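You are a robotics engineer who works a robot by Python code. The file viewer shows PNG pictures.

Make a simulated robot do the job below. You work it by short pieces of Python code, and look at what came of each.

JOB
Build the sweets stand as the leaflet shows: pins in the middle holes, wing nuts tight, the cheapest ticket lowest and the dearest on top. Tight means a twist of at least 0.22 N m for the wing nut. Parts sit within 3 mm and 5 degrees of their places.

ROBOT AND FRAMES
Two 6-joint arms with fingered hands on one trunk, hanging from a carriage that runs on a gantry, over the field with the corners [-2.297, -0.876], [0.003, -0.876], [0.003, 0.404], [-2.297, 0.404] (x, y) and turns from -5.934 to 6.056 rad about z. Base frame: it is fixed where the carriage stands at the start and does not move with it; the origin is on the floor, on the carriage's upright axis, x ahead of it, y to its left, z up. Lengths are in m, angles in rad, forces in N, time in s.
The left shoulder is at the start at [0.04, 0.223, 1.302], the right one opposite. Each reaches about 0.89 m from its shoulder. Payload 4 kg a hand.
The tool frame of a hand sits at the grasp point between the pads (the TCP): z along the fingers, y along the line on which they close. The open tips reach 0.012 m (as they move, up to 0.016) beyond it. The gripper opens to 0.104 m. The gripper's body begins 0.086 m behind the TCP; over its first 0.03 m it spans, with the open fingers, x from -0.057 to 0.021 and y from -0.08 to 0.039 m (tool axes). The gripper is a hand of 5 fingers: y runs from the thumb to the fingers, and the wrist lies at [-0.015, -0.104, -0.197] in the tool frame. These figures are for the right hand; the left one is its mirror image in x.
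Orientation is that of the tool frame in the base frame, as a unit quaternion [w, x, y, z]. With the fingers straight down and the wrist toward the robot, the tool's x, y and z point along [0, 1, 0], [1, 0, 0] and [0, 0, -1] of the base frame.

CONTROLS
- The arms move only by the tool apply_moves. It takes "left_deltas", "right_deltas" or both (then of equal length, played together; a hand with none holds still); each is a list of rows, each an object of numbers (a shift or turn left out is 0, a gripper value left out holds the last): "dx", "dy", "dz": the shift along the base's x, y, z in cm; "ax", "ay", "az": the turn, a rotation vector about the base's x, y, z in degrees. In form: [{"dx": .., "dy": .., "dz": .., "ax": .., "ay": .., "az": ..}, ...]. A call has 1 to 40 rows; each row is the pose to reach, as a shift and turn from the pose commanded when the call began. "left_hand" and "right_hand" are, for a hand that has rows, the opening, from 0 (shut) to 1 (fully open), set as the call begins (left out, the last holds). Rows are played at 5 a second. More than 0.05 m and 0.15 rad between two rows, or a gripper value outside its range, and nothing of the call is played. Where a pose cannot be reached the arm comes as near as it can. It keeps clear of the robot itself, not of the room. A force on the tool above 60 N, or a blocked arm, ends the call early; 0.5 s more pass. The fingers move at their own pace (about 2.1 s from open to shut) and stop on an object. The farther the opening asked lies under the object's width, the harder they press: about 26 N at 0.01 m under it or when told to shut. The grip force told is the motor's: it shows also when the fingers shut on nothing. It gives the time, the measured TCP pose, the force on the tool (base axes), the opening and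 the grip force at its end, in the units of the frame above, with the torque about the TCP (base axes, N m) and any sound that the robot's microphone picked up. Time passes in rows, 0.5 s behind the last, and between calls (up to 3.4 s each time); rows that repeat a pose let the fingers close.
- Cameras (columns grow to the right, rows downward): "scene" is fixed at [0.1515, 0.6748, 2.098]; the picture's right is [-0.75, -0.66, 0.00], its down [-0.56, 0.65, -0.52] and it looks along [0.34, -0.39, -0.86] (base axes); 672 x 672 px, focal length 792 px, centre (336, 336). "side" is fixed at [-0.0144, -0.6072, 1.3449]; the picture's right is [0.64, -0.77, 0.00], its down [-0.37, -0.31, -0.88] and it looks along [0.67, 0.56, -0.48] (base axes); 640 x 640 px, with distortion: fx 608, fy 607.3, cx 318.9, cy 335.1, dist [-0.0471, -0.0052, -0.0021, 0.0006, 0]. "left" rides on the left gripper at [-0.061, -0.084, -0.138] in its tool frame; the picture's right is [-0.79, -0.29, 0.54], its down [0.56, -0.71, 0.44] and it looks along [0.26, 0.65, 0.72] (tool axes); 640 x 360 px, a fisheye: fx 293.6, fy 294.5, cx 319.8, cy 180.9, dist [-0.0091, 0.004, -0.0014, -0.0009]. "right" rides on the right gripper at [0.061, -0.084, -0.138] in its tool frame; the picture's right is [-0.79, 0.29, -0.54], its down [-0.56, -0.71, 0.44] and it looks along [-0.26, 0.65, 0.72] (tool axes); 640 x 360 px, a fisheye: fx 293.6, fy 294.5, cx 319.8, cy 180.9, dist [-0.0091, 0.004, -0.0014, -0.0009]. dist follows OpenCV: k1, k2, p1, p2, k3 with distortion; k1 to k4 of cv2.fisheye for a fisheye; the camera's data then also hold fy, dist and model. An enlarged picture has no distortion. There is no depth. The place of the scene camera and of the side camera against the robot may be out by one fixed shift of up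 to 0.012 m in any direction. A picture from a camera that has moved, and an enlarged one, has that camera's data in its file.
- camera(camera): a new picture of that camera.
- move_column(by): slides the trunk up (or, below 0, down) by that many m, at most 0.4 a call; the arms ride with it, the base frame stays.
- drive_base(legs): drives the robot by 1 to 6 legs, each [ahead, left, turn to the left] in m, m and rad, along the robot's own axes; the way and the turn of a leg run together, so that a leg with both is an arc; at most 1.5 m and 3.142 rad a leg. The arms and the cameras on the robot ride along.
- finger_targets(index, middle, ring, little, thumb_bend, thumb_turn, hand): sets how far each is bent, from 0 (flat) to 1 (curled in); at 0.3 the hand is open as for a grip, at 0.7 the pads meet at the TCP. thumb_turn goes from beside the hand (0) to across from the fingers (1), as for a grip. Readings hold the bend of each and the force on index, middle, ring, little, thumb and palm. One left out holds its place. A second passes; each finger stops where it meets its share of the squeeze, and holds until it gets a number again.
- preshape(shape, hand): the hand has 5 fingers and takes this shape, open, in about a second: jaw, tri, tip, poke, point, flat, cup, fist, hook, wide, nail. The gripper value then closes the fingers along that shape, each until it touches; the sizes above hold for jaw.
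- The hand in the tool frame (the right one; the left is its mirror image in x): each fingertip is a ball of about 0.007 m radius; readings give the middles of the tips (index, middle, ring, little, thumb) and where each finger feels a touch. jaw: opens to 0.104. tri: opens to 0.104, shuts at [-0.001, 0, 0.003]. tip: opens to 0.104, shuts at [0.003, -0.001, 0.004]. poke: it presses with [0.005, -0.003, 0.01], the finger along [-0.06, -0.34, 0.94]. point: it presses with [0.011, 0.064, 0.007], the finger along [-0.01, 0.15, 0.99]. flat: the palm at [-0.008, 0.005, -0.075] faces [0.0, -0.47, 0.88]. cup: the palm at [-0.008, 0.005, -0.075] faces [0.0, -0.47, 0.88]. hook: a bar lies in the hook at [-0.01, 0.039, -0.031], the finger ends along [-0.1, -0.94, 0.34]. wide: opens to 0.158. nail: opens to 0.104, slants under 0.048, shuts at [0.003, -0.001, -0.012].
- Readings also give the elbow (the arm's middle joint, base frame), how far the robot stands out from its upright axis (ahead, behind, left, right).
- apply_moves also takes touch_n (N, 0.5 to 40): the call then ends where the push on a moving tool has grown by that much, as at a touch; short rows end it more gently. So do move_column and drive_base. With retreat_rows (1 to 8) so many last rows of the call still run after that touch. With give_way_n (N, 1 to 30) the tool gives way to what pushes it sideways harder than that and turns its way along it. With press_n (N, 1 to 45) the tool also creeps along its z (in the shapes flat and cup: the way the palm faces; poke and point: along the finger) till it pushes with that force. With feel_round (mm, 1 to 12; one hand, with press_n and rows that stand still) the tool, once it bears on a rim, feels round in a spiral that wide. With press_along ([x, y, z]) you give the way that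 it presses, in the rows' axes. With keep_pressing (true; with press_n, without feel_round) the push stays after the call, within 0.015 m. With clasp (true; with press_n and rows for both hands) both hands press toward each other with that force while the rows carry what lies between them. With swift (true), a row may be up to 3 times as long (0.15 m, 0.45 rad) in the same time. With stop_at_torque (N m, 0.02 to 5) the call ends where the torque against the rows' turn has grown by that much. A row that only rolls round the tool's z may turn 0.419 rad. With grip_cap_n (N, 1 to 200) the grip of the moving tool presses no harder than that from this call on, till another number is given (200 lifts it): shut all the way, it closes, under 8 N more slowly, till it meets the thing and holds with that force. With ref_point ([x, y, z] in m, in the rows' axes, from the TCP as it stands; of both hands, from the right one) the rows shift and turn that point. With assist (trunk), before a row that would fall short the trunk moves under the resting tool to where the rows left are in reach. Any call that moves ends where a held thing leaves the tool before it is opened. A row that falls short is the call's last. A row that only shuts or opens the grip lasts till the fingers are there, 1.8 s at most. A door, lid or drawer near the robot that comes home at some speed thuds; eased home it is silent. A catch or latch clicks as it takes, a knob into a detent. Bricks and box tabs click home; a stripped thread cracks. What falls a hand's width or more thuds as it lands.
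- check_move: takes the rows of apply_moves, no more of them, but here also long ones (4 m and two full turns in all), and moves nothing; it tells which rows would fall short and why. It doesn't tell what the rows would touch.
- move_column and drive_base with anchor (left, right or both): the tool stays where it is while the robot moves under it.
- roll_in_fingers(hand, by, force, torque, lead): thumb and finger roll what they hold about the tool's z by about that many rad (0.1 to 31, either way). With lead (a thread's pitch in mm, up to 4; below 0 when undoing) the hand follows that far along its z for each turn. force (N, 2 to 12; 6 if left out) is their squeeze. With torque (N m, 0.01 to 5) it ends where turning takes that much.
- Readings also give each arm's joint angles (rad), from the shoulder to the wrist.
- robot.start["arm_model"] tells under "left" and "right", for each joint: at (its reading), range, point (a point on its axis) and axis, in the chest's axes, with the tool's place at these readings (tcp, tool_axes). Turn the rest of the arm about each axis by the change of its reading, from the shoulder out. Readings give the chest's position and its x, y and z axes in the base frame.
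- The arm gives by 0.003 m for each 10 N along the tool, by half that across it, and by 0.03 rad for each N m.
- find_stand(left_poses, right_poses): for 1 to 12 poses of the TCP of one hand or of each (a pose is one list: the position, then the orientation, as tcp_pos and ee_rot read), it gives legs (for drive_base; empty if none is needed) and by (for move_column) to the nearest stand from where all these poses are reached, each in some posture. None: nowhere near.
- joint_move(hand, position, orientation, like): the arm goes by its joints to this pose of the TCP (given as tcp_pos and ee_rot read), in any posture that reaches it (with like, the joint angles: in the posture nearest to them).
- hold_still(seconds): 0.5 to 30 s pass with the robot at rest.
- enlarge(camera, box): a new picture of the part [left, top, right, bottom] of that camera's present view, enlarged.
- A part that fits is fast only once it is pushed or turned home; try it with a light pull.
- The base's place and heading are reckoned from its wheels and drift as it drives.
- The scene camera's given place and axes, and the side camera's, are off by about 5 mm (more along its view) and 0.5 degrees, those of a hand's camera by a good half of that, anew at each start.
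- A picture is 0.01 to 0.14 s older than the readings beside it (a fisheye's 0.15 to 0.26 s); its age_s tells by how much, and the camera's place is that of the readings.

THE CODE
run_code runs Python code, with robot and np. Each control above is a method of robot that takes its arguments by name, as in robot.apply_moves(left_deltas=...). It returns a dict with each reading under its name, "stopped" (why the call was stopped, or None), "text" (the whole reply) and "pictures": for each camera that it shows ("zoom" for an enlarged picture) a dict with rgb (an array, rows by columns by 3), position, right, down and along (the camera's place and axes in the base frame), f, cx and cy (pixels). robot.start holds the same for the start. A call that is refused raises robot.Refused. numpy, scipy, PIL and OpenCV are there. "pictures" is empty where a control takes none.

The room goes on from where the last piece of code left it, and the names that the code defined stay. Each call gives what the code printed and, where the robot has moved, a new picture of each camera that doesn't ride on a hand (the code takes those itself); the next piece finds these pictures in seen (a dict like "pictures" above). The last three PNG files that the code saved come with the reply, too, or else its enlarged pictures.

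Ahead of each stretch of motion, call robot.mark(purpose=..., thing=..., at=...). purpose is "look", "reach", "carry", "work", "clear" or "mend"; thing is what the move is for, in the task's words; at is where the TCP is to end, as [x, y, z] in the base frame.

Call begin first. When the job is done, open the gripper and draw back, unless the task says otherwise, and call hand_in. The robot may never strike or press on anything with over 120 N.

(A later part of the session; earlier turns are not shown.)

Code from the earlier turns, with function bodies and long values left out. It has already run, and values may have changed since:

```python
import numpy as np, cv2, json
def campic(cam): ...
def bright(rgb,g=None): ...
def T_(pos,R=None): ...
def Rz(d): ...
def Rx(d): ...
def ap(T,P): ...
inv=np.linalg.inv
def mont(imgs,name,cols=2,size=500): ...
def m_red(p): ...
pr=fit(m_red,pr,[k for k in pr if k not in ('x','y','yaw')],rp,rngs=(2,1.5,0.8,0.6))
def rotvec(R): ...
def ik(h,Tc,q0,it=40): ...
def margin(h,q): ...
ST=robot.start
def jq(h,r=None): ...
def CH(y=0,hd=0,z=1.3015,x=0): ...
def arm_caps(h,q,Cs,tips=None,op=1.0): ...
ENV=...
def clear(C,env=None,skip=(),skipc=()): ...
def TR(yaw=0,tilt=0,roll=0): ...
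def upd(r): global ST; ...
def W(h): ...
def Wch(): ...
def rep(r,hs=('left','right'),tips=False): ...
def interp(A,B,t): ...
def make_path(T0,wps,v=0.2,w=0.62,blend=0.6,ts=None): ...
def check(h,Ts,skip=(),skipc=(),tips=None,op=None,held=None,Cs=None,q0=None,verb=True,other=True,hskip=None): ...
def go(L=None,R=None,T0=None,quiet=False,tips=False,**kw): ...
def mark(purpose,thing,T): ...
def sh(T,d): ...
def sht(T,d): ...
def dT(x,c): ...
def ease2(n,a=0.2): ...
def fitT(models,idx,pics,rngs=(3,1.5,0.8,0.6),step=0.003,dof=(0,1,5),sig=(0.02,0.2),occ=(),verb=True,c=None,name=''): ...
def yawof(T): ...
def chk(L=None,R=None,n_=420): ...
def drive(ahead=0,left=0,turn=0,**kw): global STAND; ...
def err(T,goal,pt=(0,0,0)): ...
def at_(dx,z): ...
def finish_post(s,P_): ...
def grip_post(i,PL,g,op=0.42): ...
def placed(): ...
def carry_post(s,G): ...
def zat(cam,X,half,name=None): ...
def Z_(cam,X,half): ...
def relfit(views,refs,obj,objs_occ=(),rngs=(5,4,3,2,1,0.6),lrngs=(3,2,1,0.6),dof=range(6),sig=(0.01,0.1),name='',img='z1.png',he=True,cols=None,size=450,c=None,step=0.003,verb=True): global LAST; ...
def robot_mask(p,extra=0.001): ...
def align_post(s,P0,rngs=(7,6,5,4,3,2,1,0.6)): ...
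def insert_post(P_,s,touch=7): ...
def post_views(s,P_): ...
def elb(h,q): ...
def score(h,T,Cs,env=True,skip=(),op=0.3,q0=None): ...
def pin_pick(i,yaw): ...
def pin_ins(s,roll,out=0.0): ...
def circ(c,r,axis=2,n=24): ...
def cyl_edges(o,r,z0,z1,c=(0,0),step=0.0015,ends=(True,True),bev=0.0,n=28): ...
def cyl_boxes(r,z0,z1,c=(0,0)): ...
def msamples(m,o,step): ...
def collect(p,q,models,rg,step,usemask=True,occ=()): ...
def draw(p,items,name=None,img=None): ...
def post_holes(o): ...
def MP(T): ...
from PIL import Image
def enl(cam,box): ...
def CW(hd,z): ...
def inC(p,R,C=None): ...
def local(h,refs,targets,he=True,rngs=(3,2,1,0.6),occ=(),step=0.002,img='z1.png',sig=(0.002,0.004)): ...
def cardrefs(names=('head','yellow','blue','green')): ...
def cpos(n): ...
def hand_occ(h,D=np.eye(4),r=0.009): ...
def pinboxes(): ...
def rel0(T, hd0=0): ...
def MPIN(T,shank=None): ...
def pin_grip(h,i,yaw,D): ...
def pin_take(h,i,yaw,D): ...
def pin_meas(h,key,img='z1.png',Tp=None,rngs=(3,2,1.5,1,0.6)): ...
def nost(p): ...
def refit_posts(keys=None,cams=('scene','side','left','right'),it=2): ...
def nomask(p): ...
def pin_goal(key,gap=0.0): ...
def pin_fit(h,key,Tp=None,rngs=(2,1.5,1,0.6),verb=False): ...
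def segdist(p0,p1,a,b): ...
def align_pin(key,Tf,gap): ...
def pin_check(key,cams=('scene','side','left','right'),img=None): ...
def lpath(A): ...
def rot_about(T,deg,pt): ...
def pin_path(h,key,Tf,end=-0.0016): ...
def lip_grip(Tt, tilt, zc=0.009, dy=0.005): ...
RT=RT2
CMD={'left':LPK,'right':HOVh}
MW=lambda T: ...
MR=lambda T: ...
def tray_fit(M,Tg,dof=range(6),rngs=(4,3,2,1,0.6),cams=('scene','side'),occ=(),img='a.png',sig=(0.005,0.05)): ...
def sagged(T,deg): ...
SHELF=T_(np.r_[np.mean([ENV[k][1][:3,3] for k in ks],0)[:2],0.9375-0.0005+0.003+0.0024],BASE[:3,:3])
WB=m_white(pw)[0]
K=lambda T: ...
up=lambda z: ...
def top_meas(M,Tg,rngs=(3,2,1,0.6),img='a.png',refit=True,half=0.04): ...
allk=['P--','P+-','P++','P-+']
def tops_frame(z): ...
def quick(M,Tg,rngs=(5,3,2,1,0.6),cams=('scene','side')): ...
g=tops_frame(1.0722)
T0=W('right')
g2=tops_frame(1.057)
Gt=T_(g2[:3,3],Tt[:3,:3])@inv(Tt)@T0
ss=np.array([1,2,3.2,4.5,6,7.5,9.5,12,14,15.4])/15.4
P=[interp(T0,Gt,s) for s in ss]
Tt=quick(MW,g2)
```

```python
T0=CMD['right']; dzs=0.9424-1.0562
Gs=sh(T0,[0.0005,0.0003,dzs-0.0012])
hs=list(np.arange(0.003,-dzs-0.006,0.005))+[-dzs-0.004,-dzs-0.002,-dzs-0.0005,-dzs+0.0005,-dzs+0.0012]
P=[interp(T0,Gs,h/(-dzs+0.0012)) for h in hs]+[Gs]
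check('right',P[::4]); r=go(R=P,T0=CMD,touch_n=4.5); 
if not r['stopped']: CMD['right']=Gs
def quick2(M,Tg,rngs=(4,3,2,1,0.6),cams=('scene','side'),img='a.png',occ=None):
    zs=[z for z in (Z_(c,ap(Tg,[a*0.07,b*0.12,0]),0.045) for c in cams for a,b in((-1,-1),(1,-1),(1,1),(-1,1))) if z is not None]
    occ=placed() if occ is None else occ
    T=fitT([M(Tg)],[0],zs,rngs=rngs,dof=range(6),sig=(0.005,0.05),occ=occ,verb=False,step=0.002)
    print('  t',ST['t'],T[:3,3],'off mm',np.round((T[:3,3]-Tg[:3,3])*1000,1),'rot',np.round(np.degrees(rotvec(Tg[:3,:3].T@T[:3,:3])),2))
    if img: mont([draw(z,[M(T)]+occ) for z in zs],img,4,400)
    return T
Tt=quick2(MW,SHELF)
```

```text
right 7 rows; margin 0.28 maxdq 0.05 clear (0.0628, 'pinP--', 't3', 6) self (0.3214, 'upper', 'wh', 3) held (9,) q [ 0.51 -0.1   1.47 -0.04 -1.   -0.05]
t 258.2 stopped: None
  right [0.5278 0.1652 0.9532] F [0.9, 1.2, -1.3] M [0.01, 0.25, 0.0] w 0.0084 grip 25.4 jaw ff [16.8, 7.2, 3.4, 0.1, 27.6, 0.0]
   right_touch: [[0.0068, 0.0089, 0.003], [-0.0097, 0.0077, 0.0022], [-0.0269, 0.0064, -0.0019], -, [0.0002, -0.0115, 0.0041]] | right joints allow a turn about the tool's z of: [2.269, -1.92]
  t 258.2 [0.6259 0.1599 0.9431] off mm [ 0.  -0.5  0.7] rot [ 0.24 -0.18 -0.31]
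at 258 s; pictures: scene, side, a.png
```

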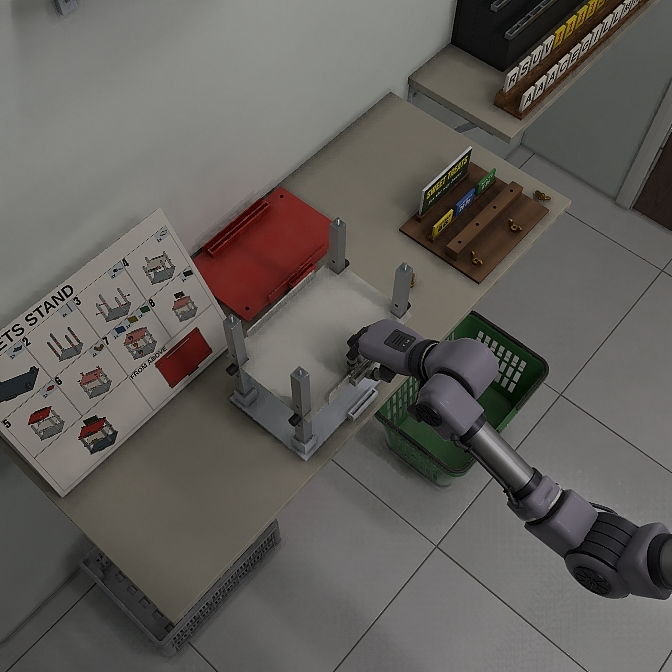

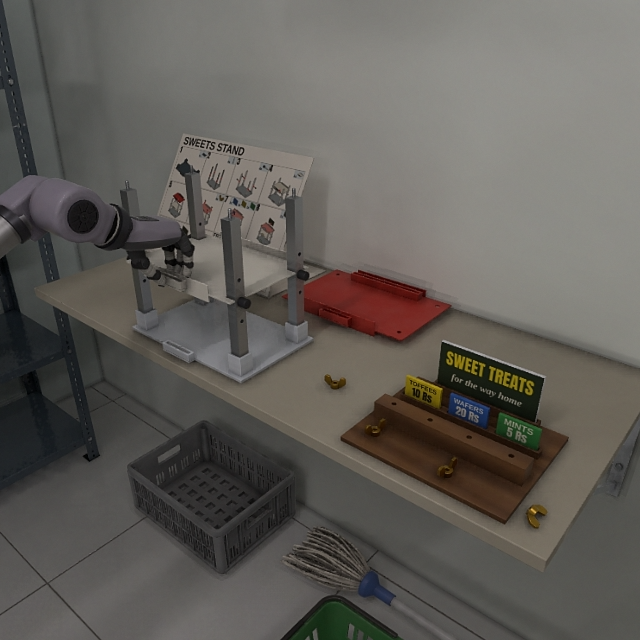

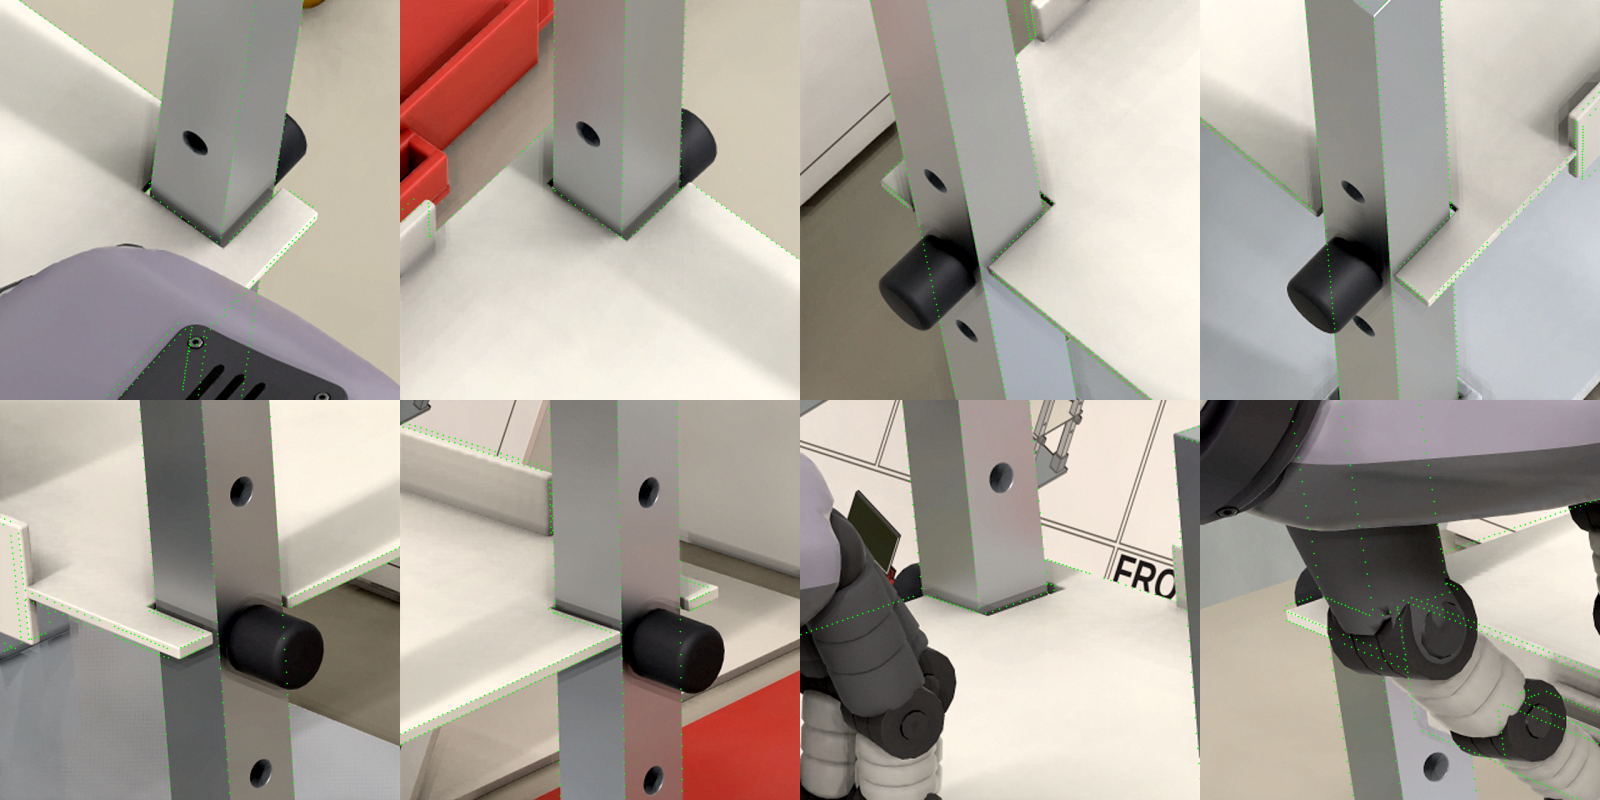

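```python
ENV['white']=(WB,Tt); RB=m_red(pr)[0]
HOLE=ap(RT,[-0.07,-0.125,0]); BALL=np.array([0.0054,-0.0006,0.0034]); print(HOLE)
def poke_pose(X,yaw,tilt): R=TR(yaw,tilt); return T_(np.array(X)-R@BALL,R)
DRAG=np.array([-0.034,-0.128,0]); RT1=dT(np.r_[DRAG,0,0,np.radians(7)],HOLE)@RT
POKE_TIPS=[[0.0054,-0.0006,0.0034],[-0.01,-0.006,-0.055],[-0.026,-0.006,-0.06],[-0.042,-0.009,-0.065],[0,-0.03,-0.02]]
def sc2(T,C,tips=None,op=None,skip=()):
    q,ok=ik('right',inv(C)@T,jq('right'),80)
    if not ok: return (-1,)
    c=clear(arm_caps('right',q,C,tips,op if op is not None else 1),skip=skip); return round(float(min(margin('right',q),(elb('right',q)-0.165)*10)),2),c[0],c[1]
for cy in(0.12,0.17,0.22):
  for cz in(1.05,1.13):
    C=CH(cy,0.4,cz)
    for yw,tl in((10,25),(15,30),(20,35)):
        print(cy,cz,yw,tl,[sc2(poke_pose(HOLE+[0,0,0.006]+DRAG*s,yw,tl),C,POKE_TIPS,skip=('red','table')) for s in(0,1)],sc2(lip_grip(RT1,16),C,op=0.28,skip=('red','table')))
```

```text
[ 0.828  -0.0981  0.8137]
0.12 1.05 10 25 [(0.38, 0.0506, 'pinP+-'), (0.63, -0.0096, 'head')] (0.35, 0.0375, 'P--')
0.12 1.05 15 30 [(0.42, 0.0541, 'yellow'), (0.67, -0.0168, 'head')] (0.35, 0.0375, 'P--')
0.12 1.05 20 35 [(0.46, 0.0302, 'yellow'), (0.71, -0.0195, 'head')] (0.35, 0.0375, 'P--')
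0.12 1.13 10 25 [(0.38, 0.0515, 'pinP+-'), (0.57, -0.0096, 'head')] (0.35, 0.0378, 'P--')
0.12 1.13 15 30 [(0.42, 0.0531, 'yellow'), (0.58, -0.0168, 'head')] (0.35, 0.0378, 'P--')
0.12 1.13 20 35 [(0.45, 0.029, 'yellow'), (0.53, -0.0195, 'head')] (0.35, 0.0378, 'P--')
0.17 1.05 10 25 [(0.47, 0.0518, 'pinP+-'), (0.6, -0.0096, 'head')] (0.46, 0.038, 'P--')
0.17 1.05 15 30 [(0.51, 0.0535, 'yellow'), (0.6, -0.0168, 'head')] (0.46, 0.038, 'P--')
0.17 1.05 20 35 [(0.56, 0.0296, 'yellow'), (0.56, -0.0195, 'head')] (0.46, 0.038, 'P--')
0.17 1.13 10 25 [(0.36, 0.0544, 'pinP+-'), (0.44, -0.0096, 'head')] (0.46, 0.0386, 'P--')
0.17 1.13 15 30 [(0.4, 0.0525, 'yellow'), (0.41, -0.0168, 'head')] (0.46, 0.0386, 'P--')
0.17 1.13 20 35 [(0.37, 0.0285, 'yellow'), (0.29, -0.0195, 'head')] (0.46, 0.0386, 'P--')
0.22 1.05 10 25 [(0.46, 0.0482, 'pinP--'), (0.4, -0.0096, 'head')] (0.57, 0.0387, 'P--')
0.22 1.05 15 30 [(0.49, 0.0528, 'yellow'), (0.38, -0.0168, 'head')] (0.57, 0.0387, 'P--')
0.22 1.05 20 35 [(0.48, 0.029, 'yellow'), (0.25, -0.0196, 'head')] (0.57, 0.0387, 'P--')
0.22 1.13 10 25 [(0.25, 0.0546, 'pinP--'), (0.1, -0.0096, 'head')] (0.56, 0.0397, 'P--')
0.22 1.13 15 30 [(0.27, 0.0518, 'yellow'), (-1,)] (0.56, 0.0397, 'P--')
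0.22 1.13 20 35 [(0.16, 0.0281, 'yellow'), (-1,)] (0.56, 0.0397, 'P--')
at 258 s; pictures: none, as the robot has not moved
```

```python
DRAG=np.array([-0.028,-0.122,0]); RT1=dT(np.r_[DRAG,0,0,np.radians(7)],HOLE)@RT
for cy in(0.12,0.15,0.18):
  for cz in(1.07,):
    C=CH(cy,0.4,cz)
    for y0,y1,tl in((8,-15,25),(8,-25,25),(5,-25,20),(8,-20,30)):
        print(cy,cz,y0,y1,tl,[sc2(poke_pose(HOLE+[0,0,0.006]+DRAG*s,y0+(y1-y0)*s,tl),C,POKE_TIPS,skip=('red','table')) for s in(0,0.5,0.8,1)])
    print('   grip',[sc2(lip_grip(dT(np.r_[DRAG,0,0,np.radians(a)],HOLE)@RT,16),C,op=0.28,skip=('red','table')) for a in(-3,2,7,12)])
```

```text
0.12 1.07 8 -15 25 [(0.37, 0.0444, 'pinP+-'), (0.42, 0.037, 'head'), (0.45, 0.0096, 'head'), (0.47, -0.0055, 'head')]
0.12 1.07 8 -25 25 [(0.37, 0.0444, 'pinP+-'), (0.39, 0.0434, 'head'), (0.41, 0.0183, 'head'), (0.42, 0.0023, 'head')]
0.12 1.07 5 -25 20 [(0.35, 0.0331, 'pinP+-'), (0.39, 0.0466, 'pinP+-'), (0.41, 0.022, 'head'), (0.43, 0.0065, 'head')]
0.12 1.07 8 -20 30 [(0.37, 0.0448, 'white'), (0.4, 0.0389, 'head'), (0.42, 0.012, 'head'), (0.44, -0.0053, 'head')]
   grip [(0.28, 0.0104, 'white'), (0.3, 0.0237, 'P--'), (0.34, 0.0338, 'P--'), (0.37, 0.0484, 'nut1')]
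0.15 1.07 8 -15 25 [(0.42, 0.0449, 'pinP+-'), (0.47, 0.037, 'head'), (0.5, 0.0096, 'head'), (0.52, -0.0055, 'head')]
0.15 1.07 8 -25 25 [(0.42, 0.0449, 'pinP+-'), (0.44, 0.0434, 'head'), (0.46, 0.0183, 'head'), (0.47, 0.0023, 'head')]
0.15 1.07 5 -25 20 [(0.41, 0.0339, 'pinP+-'), (0.44, 0.0459, 'pinP+-'), (0.46, 0.0221, 'head'), (0.48, 0.0065, 'head')]
0.15 1.07 8 -20 30 [(0.43, 0.046, 'white'), (0.46, 0.0389, 'head'), (0.48, 0.012, 'head'), (0.49, -0.0053, 'head')]
   grip [(0.34, 0.0095, 'pinP--'), (0.37, 0.0244, 'P--'), (0.4, 0.0342, 'P--'), (0.44, 0.0484, 'nut1')]
0.18 1.07 8 -15 25 [(0.48, 0.0458, 'pinP+-'), (0.52, 0.0369, 'head'), (0.55, 0.0096, 'head'), (0.57, -0.0055, 'head')]
0.18 1.07 8 -25 25 [(0.48, 0.0458, 'pinP+-'), (0.5, 0.0434, 'head'), (0.51, 0.0183, 'head'), (0.52, 0.0023, 'head')]
0.18 1.07 5 -25 20 [(0.4, 0.0351, 'pinP+-'), (0.49, 0.0454, 'pinP+-'), (0.48, 0.0221, 'head'), (0.45, 0.0065, 'head')]
0.18 1.07 8 -20 30 [(0.48, 0.0475, 'white'), (0.51, 0.0389, 'head'), (0.53, 0.012, 'head'), (0.55, -0.0053, 'head')]
   grip [(0.39, 0.0079, 'pinP--'), (0.43, 0.0235, 'pinP--'), (0.47, 0.0347, 'P--'), (0.51, 0.0484, 'nut1')]
at 258 s; pictures: none, as the robot has not moved
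```

```python
DRAG=np.array([-0.008,-0.115,0]); C2=CH(0.16,0.4,1.07,0.002)
print([sc2(poke_pose(HOLE+[0,0,0.006]+DRAG*s,8-30*s,24),C2,POKE_TIPS,skip=('red','table')) for s in(0,0.5,0.8,1)])
print('   grip',[sc2(lip_grip(dT(np.r_[DRAG,0,0,np.radians(a)],HOLE)@RT,16),C2,op=0.28,skip=('red','table')) for a in(0,5,10,15)])
Cn=Wch(); leg=np.r_[C2[:2,3]-Cn[:2,3],0]; DOWN=Cn[2,3]-1.07; print(leg,DOWN)
PK0=poke_pose(HOLE+[0,0,0.006+0.05],8,24); PKrel=sh(PK0,-leg+[0,0,DOWN]); print(PKrel[:3,3])
T0=CMD['right']; a=sh(T0,[0,0,0.05]); b=interp(T0,PKrel,0.15); b[2,3]=1.09
P=make_path(T0,[(a,0.1),b,sh(interp(T0,PKrel,0.6),[0,0,0.065]),sh(PKrel,[0,0,0.02])],v=0.2)
q=check('right',P[2:],op=0.3)
for s in np.linspace(0,1,6): print(clear(arm_caps('right',q,sh(Cn,leg*s),op=0.3)),end=' ')
for s in np.linspace(0,1,6): print(clear(arm_caps('right',q,sh(Cn,leg+[0,0,-DOWN*s]),POKE_TIPS)),end=' ')
print(clear(arm_caps('left',jq('left'),C2,op=0.3)))
```

```text
[(0.44, 0.0446, 'pinP+-'), (0.46, 0.0473, 'head'), (0.46, 0.0268, 'head'), (0.41, 0.0139, 'head')]
   grip [(0.36, 0.0108, 'pinP--'), (0.39, 0.0271, 'pinP--'), (0.43, 0.0443, 'P--'), (0.47, 0.058, 'P--')]
[ 0.1672 -0.2196  0.    ] 0.2265831746962419
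[0.6608 0.116  1.0997]
  right 9 rows; margin 0.29 maxdq 0.16 clear (0.0163, 'white', 't4', 0) self (0.322, 'upper', 'wh', 0) held (9,) q [ 1.08  0.04  0.93  0.19 -0.96 -0.18]
(0.062, 'P+-', 't3') (0.0375, 'P+-', 't4') (0.0205, 'P+-', 't4') (0.061, 'P+-', 't4') (0.1093, 'P+-', 'th') (0.1156, 'P--', 'elbow') (0.1156, 'P--', 'elbow') (0.0913, 'P--', 'elbow') (0.0773, 'P--', 'fore') (0.0653, 'P--', 'fore') (0.0524, 'P+-', 'wh') (0.0499, 'P+-', 'wh') (0.1047, 'table', 'f2')
at 258 s; pictures: none, as the robot has not moved
```

```python
PKh=sh(PKrel,[0,0,0.035])
P=make_path(T0,[(a,0.1),b,sh(interp(T0,PKrel,0.6),[0,0,0.075]),PKh],v=0.2)
q=check('right',P[3:],op=0.3); assert q is not None and chk(R=P)
mark('clear','white shelf',b); go(R=[T0],T0=CMD,right_hand=0.3,quiet=True)
go(R=P,T0=CMD); CMD['right']=PKh
mark('reach','red top',poke_pose(HOLE+[0,0,0.006],8,24)); r=upd(robot.preshape(shape='poke',hand='right')); rep(r,['right'],True)
Tt=quick2(MW,SHELF); ENV['white']=(WB,Tt)
print([clear(arm_caps('right',jq('right'),sh(Wch(),leg*s),ST['right_fingertips']))[0] for s in np.linspace(0,1,11)])
```

```text
right 8 rows; margin 0.30 maxdq 0.16 clear (0.0384, 'white', 't4', 0) self (0.3235, 'upper', 'wh', 0) held (9,) q [ 1.11  0.04  0.93  0.19 -0.99 -0.17]
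  check_move: every row is in reach
t 262.3 stopped: None
  right [0.6619 0.1151 1.1359] F [-0.5, 0.4, -0.1] M [0.02, -0.04, 0.0] w 0.0314 grip 0.1 jaw ff [0.0, 0.0, 0.1, 0.0, 0.1, 0.1]
   right joints allow a turn about the tool's z of: [1.222, -0.524]
t 263.9 stopped: None
  right [0.6617 0.115  1.1358] F [-0.5, -0.3, -0.5] M [-0.02, -0.02, -0.01] w 0.0001 grip 0.1 poke ff [0.0, 0.1, 0.1, 0.0, 0.0, 0.0]
   tips [[0.0044, 0.0008, 0.0045], [-0.0096, -0.0039, -0.042], [-0.0267, -0.0068, -0.0495], [-0.0425, -0.0109, -0.0551], [0.0136, 0.0002, -0.037]] bend [0.71, 0.9, 0.92, 0.92, 1.0, 0.9]
  t 263.9 [0.6262 0.1599 0.9425] off mm [ 0.3 -0.5  0.1] rot [ 0.09  0.3  -0.14]
[0.0935, 0.0723, 0.056, 0.0479, 0.0522, 0.0658, 0.0859, 0.1077, 0.1194, 0.1181, 0.1211]
at 264 s; pictures: scene, side, a.png
```

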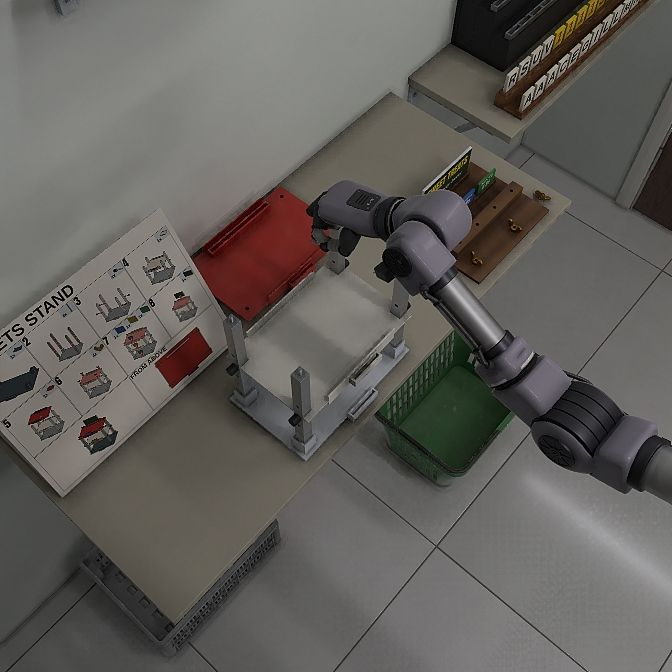

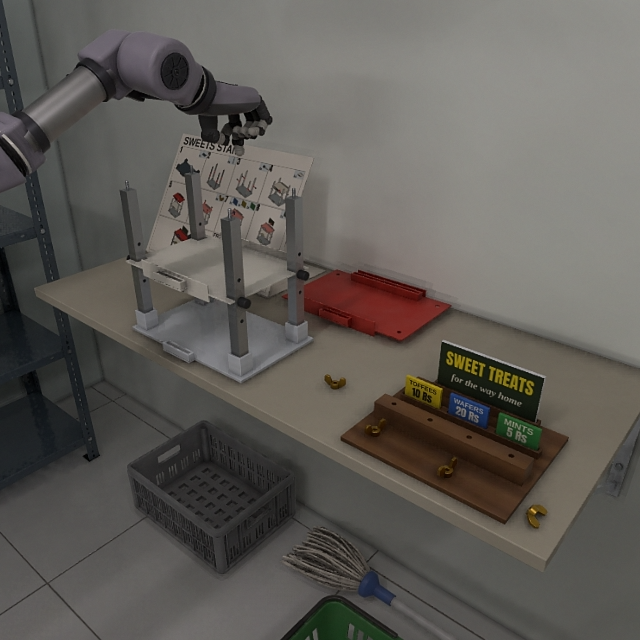

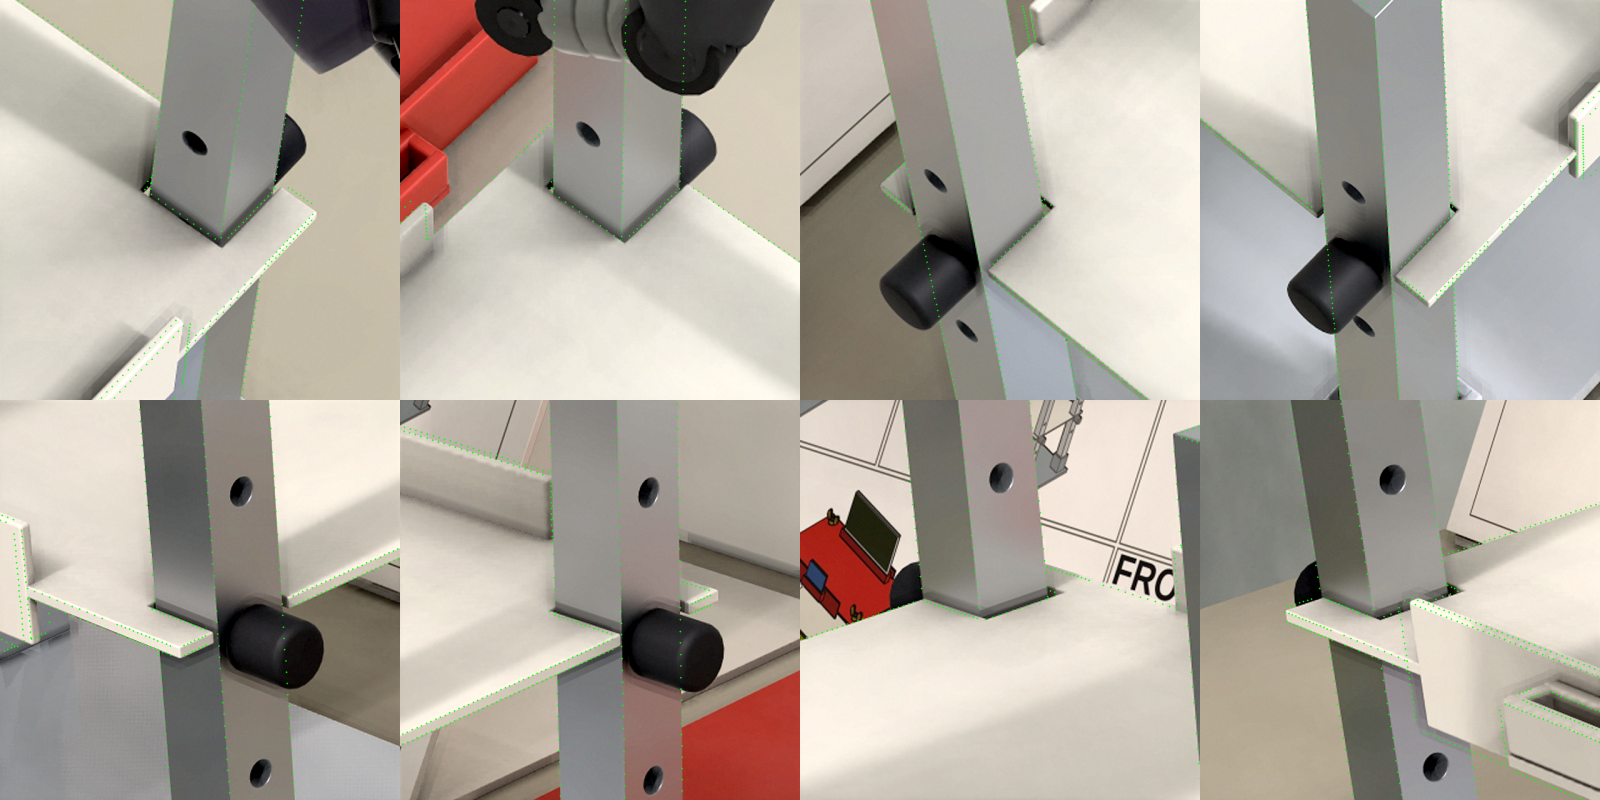

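```python
hd=np.radians(yawof(Wch())); lg=Rz(-np.degrees(hd))@leg
drive(ahead=float(lg[0]),left=float(lg[1]))
Cd=sh(Wch(),[0,0,-DOWN]); print(clear(arm_caps('right',jq('right'),Cd,ST['right_fingertips'])),clear(arm_caps('left',jq('left'),Cd,op=0.3)))
rep(upd(robot.move_column(by=-float(DOWN))),['right'])
tg=[(ap(RT,p),0.06) for p in([-0.07,-0.11,0],[0.07,-0.11,0],[-0.09,0,0],[0.07,0.0,0],[0.0,0.12,0])]
D=local('right',[MR(RT)],tg,occ=placed(),rngs=(5,4,3,2,1,0.6)); print((ap(D,HOLE)-HOLE)*1000,np.degrees(rotvec(D[:3,:3])))
```

```text
t 265.9 stopped: None
  left [0.3935 0.4624 0.8702] F [-0.3, 0.2, 0.5] M [-0.02, 0.0, -0.03] w 0.0306 grip 0.1 tri ff [0.0, 0.0, 0.0, 0.1, 0.0, 0.1]
  right [ 0.8269 -0.1045  1.1348] F [-0.4, -0.4, -1.0] M [-0.02, 0.0, -0.03] w 0.0001 grip 0.1 poke ff [0.0, 0.1, 0.0, 0.1, 0.1, 0.0]
  odo [0.0024, 0.1595, 0.007] chest [0.0014, 0.1559, 1.2971] yaw 0.28
(0.0505, 'P+-', 'wh') (0.1007, 'table', 'f2')
t 269.3 stopped: None
  right [ 0.8291 -0.1059  0.9115] F [0.3, 0.0, -0.8] M [0.03, 0.0, 0.01] w 0.0001 grip 0.1 poke ff [0.0, 0.0, 0.1, 0.0, 0.1, 0.1]
  locate right d mm [-0.41 -0.75  0.04] deg [-0.02 -0.49  0.21] n 1227 med 0.13
[-1.3323  0.3001 -1.2545] [ 0.0174  0.494  -0.2079]
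at 269 s; pictures: scene, side, z1.png
```

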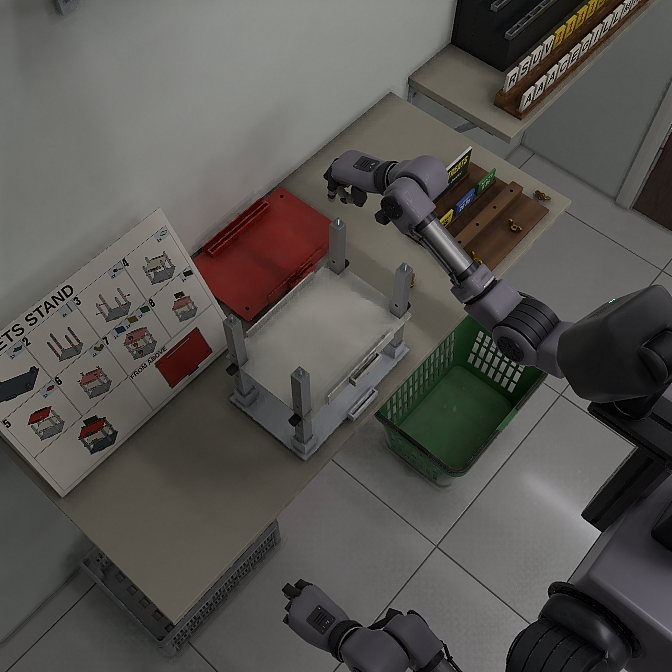

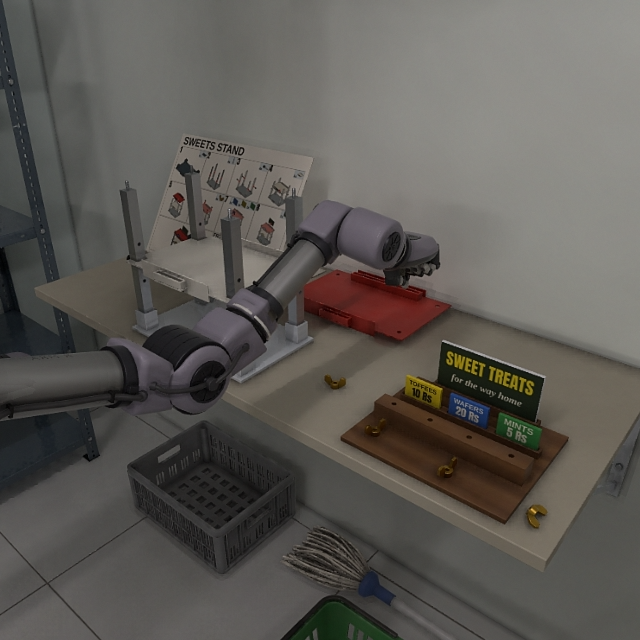

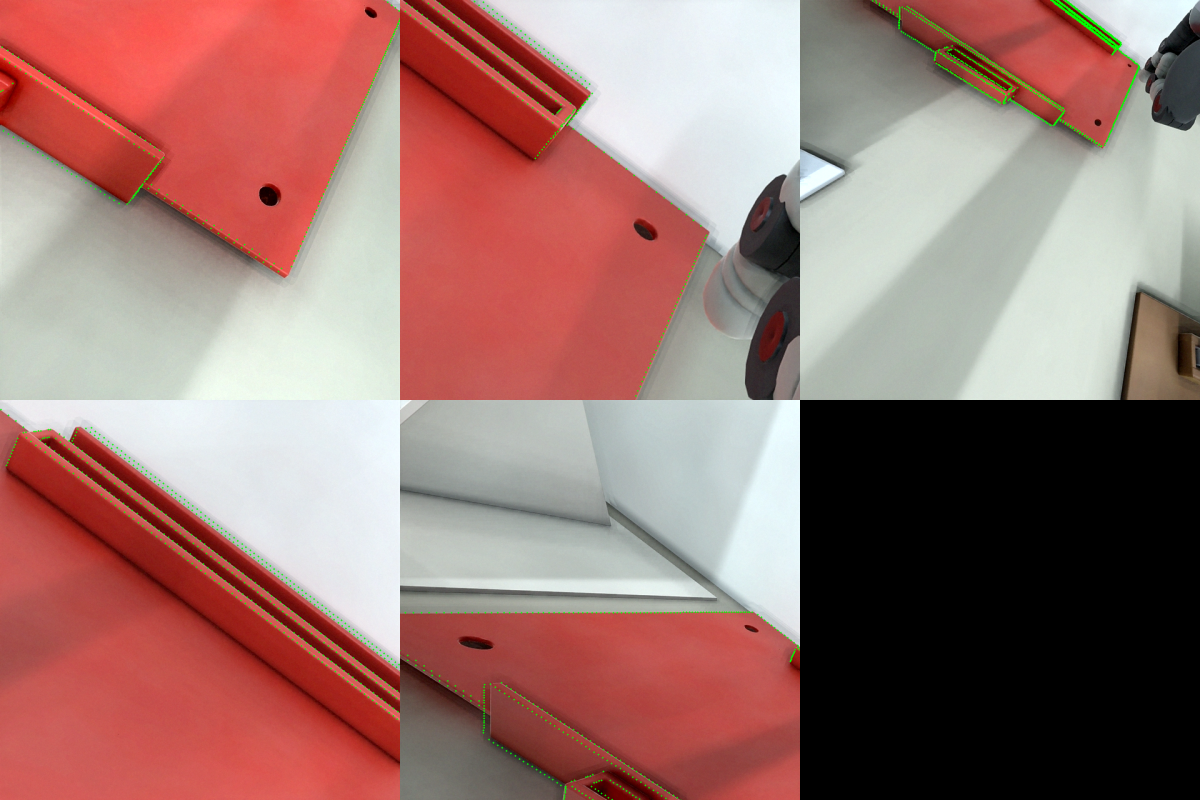

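```python
BALL=np.array([0.0046,0.0004,0.0042]); HW=ap(D,HOLE)
A=poke_pose(HW+[0,0.001,0.005],8,29); T0=W('right')
P=make_path(T0,[(sh(A,[0,0,0.012]),0.1),(sh(A,[0,0,0.005]),0.03)],blend=0.4)
check('right',P); go(R=P,quiet=True); T1=P[-1]
r=go(R=[sh(A,[0,0,z]) for z in(0.004,0.003,0.002,0.001,0,-0.001)],T0={'right':T1},touch_n=2,tips=True)
print(ap(W('right'),BALL)-HW)
mont([bright(Z_(c,HOLE+[0,0,0.005],0.03)['rgb']) for c in('scene','side','right')],'a.png',3,500)
```

```text
right 8 rows; margin 0.44 maxdq 0.05 clear (0.0028, 'red', 't0', 7) self (0.336, 'upper', 'upper', 0) held (9,) q [ 0.93  0.03  0.98  0.23 -0.77 -0.22]
t 273.3 stopped: stopped in row 4 (right hand): the force on the tool changed by as much as was asked; the commanded pose now lies on the row's line, as far along as the tool got
  right [ 0.8248 -0.1001  0.8228] F [-0.3, -0.6, 1.3] M [0.0, 0.02, -0.02] w 0.0001 grip 0.0 poke ff [1.0, 0.0, 0.0, 0.1, 0.0, 0.0]
   tips [[0.0052, 0.0002, 0.0039], [-0.0098, -0.004, -0.0472], [-0.0257, -0.0085, -0.0548], [-0.0425, -0.0095, -0.0614], [0.0054, -0.0035, -0.0409]] bend [0.71, 0.93, 0.95, 0.96, 1.0, 1.0]
   right_touch: [[0.007, -0.0021, 0.0078], -, -, -, -] | right joints allow a turn about the tool's z of: [1.396, -0.698] | stopped in row 4 (right hand): the force on the tool changed by as much as was asked; the commanded pose now lies on the row's line, as far along as the tool got
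[-0.0002  0.0026  0.0068]
at 273 s; pictures: scene, side, a.png
```

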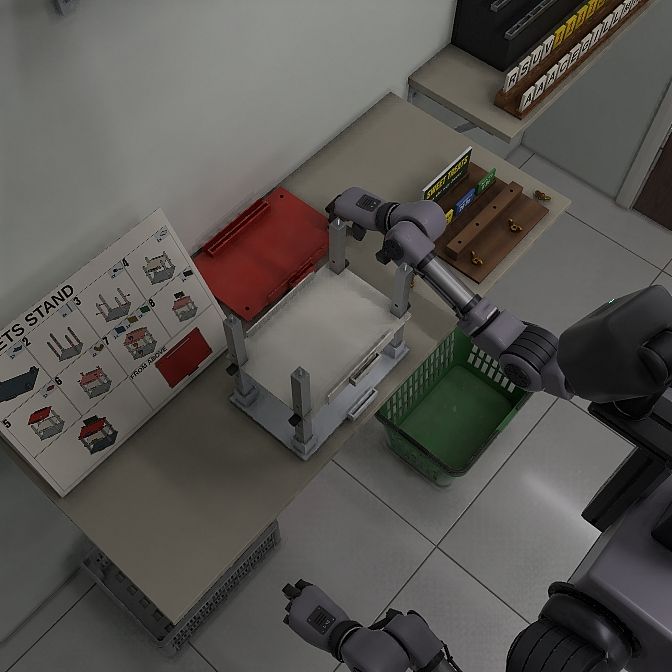

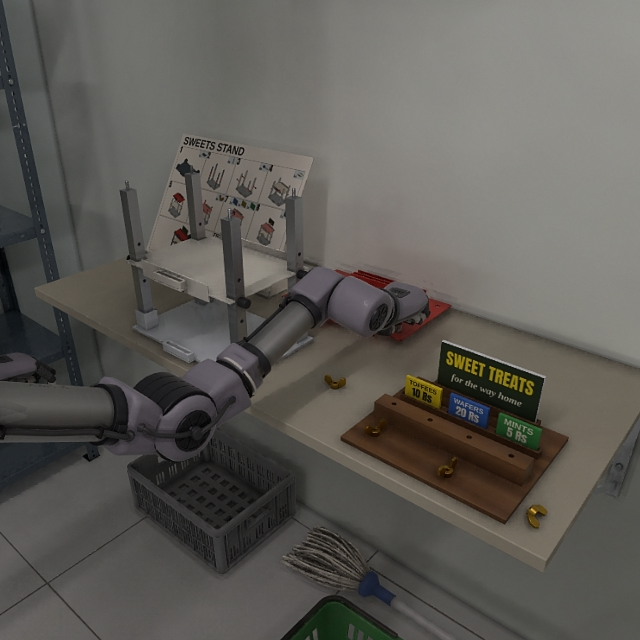

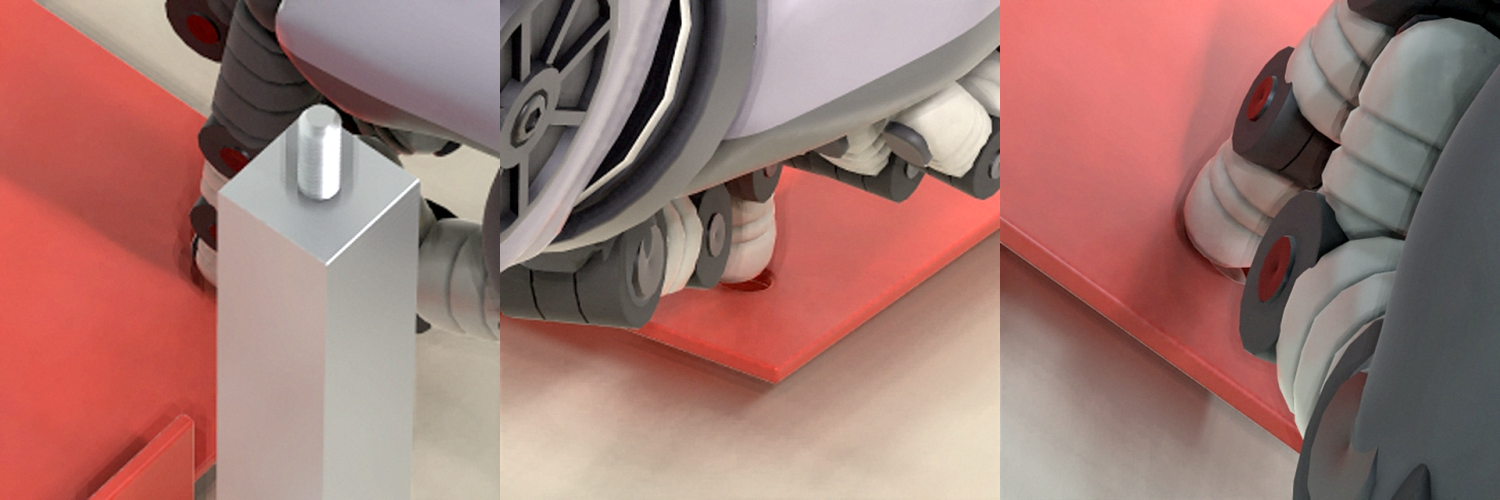

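```python
T0=W('right'); X0=ap(T0,BALL); ss=np.r_[0,0,ease2(14)]
print(np.round(ss,2))
P=[poke_pose(X0+(DRAG+[0,-0.003,0])*s,8-30*s,29-5*s)@inv(poke_pose(X0,8,29))@T0 for s in ss]
check('right',P,skip=('red',)); assert chk(R=P)
mark('work','red top',P[-1]); r=go(R=P,press_n=4,press_along=[0,0,-1],tips=True)
mont([bright(Z_(c,HOLE+DRAG+[0.05,0.08,0.005],0.2)['rgb']) for c in('scene','side')],'a.png',2,640)
```

```text
[0.   0.   0.02 0.06 0.14 0.23 0.32 0.41 0.5  0.59 0.68 0.77 0.86 0.94 0.98 1.  ]
  right 16 rows; margin 0.43 maxdq 0.06 clear (0.0133, 'table', 't0', 0) self (0.336, 'upper', 'upper', 0) held (9,) q [ 0.99  0.08  0.78 -0.38 -0.78  0.48]
  check_move: every row is in reach
t 276.9 stopped: None
  right [ 0.8153 -0.2154  0.8078] F [0.2, 1.6, 4.0] M [0.03, 0.02, 0.04] w 0.0001 grip 0.1 poke ff [4.4, 0.0, 0.0, 0.0, 0.1, 0.1]
   tips [[0.0038, -0.0011, 0.0038], [-0.0098, -0.004, -0.0472], [-0.0257, -0.0085, -0.0548], [-0.0425, -0.0095, -0.0614], [0.0054, -0.0035, -0.0409]] bend [0.71, 0.93, 0.95, 0.96, 1.0, 1.0]
   right_touch: [[0.008, 0.0003, 0.0097], -, -, -, -] | right joints allow a turn about the tool's z of: [0.698, -0.873]
at 277 s; pictures: scene, side, a.png
```

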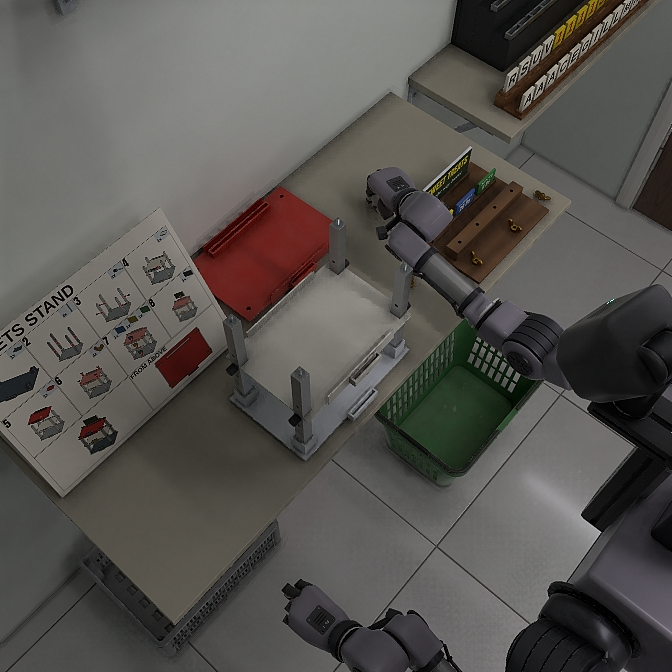

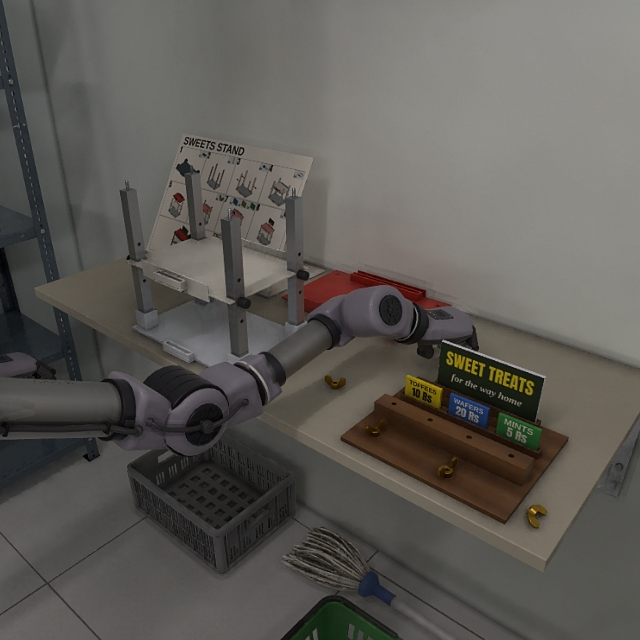

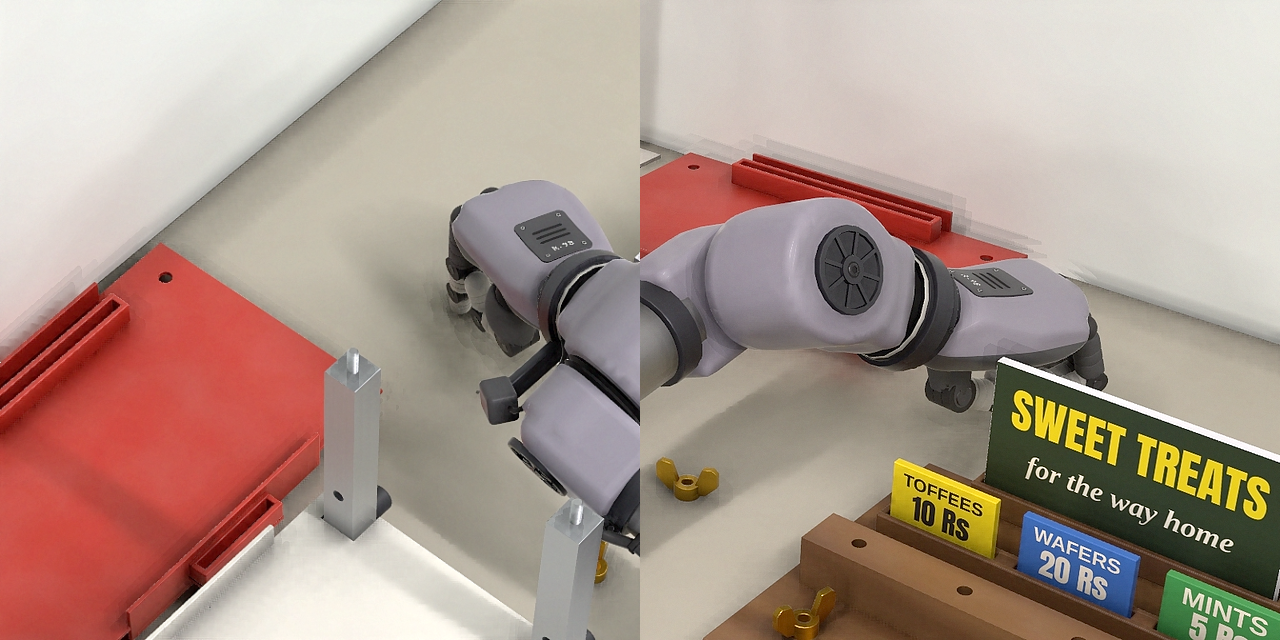

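```python
zr=[Z_(c,ap(RT,p),0.07) for c in('scene','side') for p in([-0.07,0.11,0],[0.07,0.11,0],[0.07,-0.11,0],[-0.07,-0.11,0])]
RT=fitT([MR(RT)],[0],zr,rngs=(6,4,3,2,1,0.6),dof=(0,1,5),occ=placed()+[ENV['white']],name='red'); ENV['red']=MR(RT); print(RT[:3,3],yawof(RT))
fitT([cardrefs(('head',))[0]],[0],[Z_(c,cpos('head'),0.1) for c in('scene','side')],rngs=(3,2,1,0.6),dof=(0,1,5),name='head')
mont([draw(z,[MR(RT)]) for z in zr],'a.png',4,400)
def end_grip(Tt,yaw,tilt,roll,yr=-0.065,zc=0.0115): return sht(Tt@T_([-0.093,yr,zc],Rz(yaw)@Rx(roll)@TR(0,tilt)),[0,0,-0.003])
C=Wch()
for yaw in(0,6):
  for tilt in(8,14):
    for roll in(10,15,20):
        G=end_grip(RT,yaw,tilt,roll); tp=ap(inv(RT)@G,[[0.0065,0.008,0.004],[-0.01,0.008,0.004],[-0.027,0.012,0],[0,-0.009,0.003]])
        print(yaw,tilt,roll,sc2(G,C,op=0.25,skip=('red','table')),sc2(sh(G,[-0.02,-0.125,0]),C,op=0.25,skip=('red','table')),np.round(tp[:,2]*1000,1))
```

```text
fit red d mm [-0.84 -0.96  0.  ] deg [0.   0.   0.46] n [85, 120, 105, 42, 60, 70, 83, 18] med 0.08 in 0.95
[0.8958 0.0267 0.8137] 1.1137247796634304
  fit head d mm [-0.06 -0.3   0.  ] deg [0.   0.   0.05] n [92, 112] med 0.13 in 1.00
0 8 10 (0.34, -0.0048, 'P+-') (0.5, 0.0238, 'head') [12.7  9.9 11.4 10.3]
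0 8 15 (0.37, 0.0098, 'P+-') (0.48, 0.0147, 'head') [13.3  9.   9.  10.3]
0 8 20 (0.4, 0.0253, 'P+-') (0.45, 0.0056, 'head') [13.8  8.2  6.6 10.3]
0 14 10 (0.33, 0.0039, 'pinP--') (0.57, 0.0179, 'head') [13.6 10.7 12.5  9.4]
0 14 15 (0.36, 0.0159, 'pinP--') (0.59, 0.009, 'head') [14.1  9.8 10.1  9.4]
0 14 20 (0.39, 0.0281, 'pinP--') (0.62, 0.0001, 'head') [14.6  9.   7.7  9.5]
6 8 10 (0.37, 0.0062, 'P+-') (0.43, 0.0204, 'head') [12.7  9.9 11.4 10.3]
6 8 15 (0.36, 0.0221, 'P+-') (0.37, 0.0122, 'head') [13.3  9.   9.  10.3]
6 8 20 (0.33, 0.0386, 'P+-') (0.3, 0.0048, 'head') [13.8  8.2  6.6 10.3]
6 14 10 (0.36, 0.0154, 'P+-') (0.59, 0.014, 'head') [13.6 10.7 12.5  9.4]
6 14 15 (0.39, 0.0278, 'P+-') (0.57, 0.0054, 'head') [14.1  9.8 10.1  9.4]
6 14 20 (0.42, 0.0413, 'P+-') (0.53, -0.0031, 'head') [14.6  9.   7.7  9.5]
at 277 s; pictures: a.png
```

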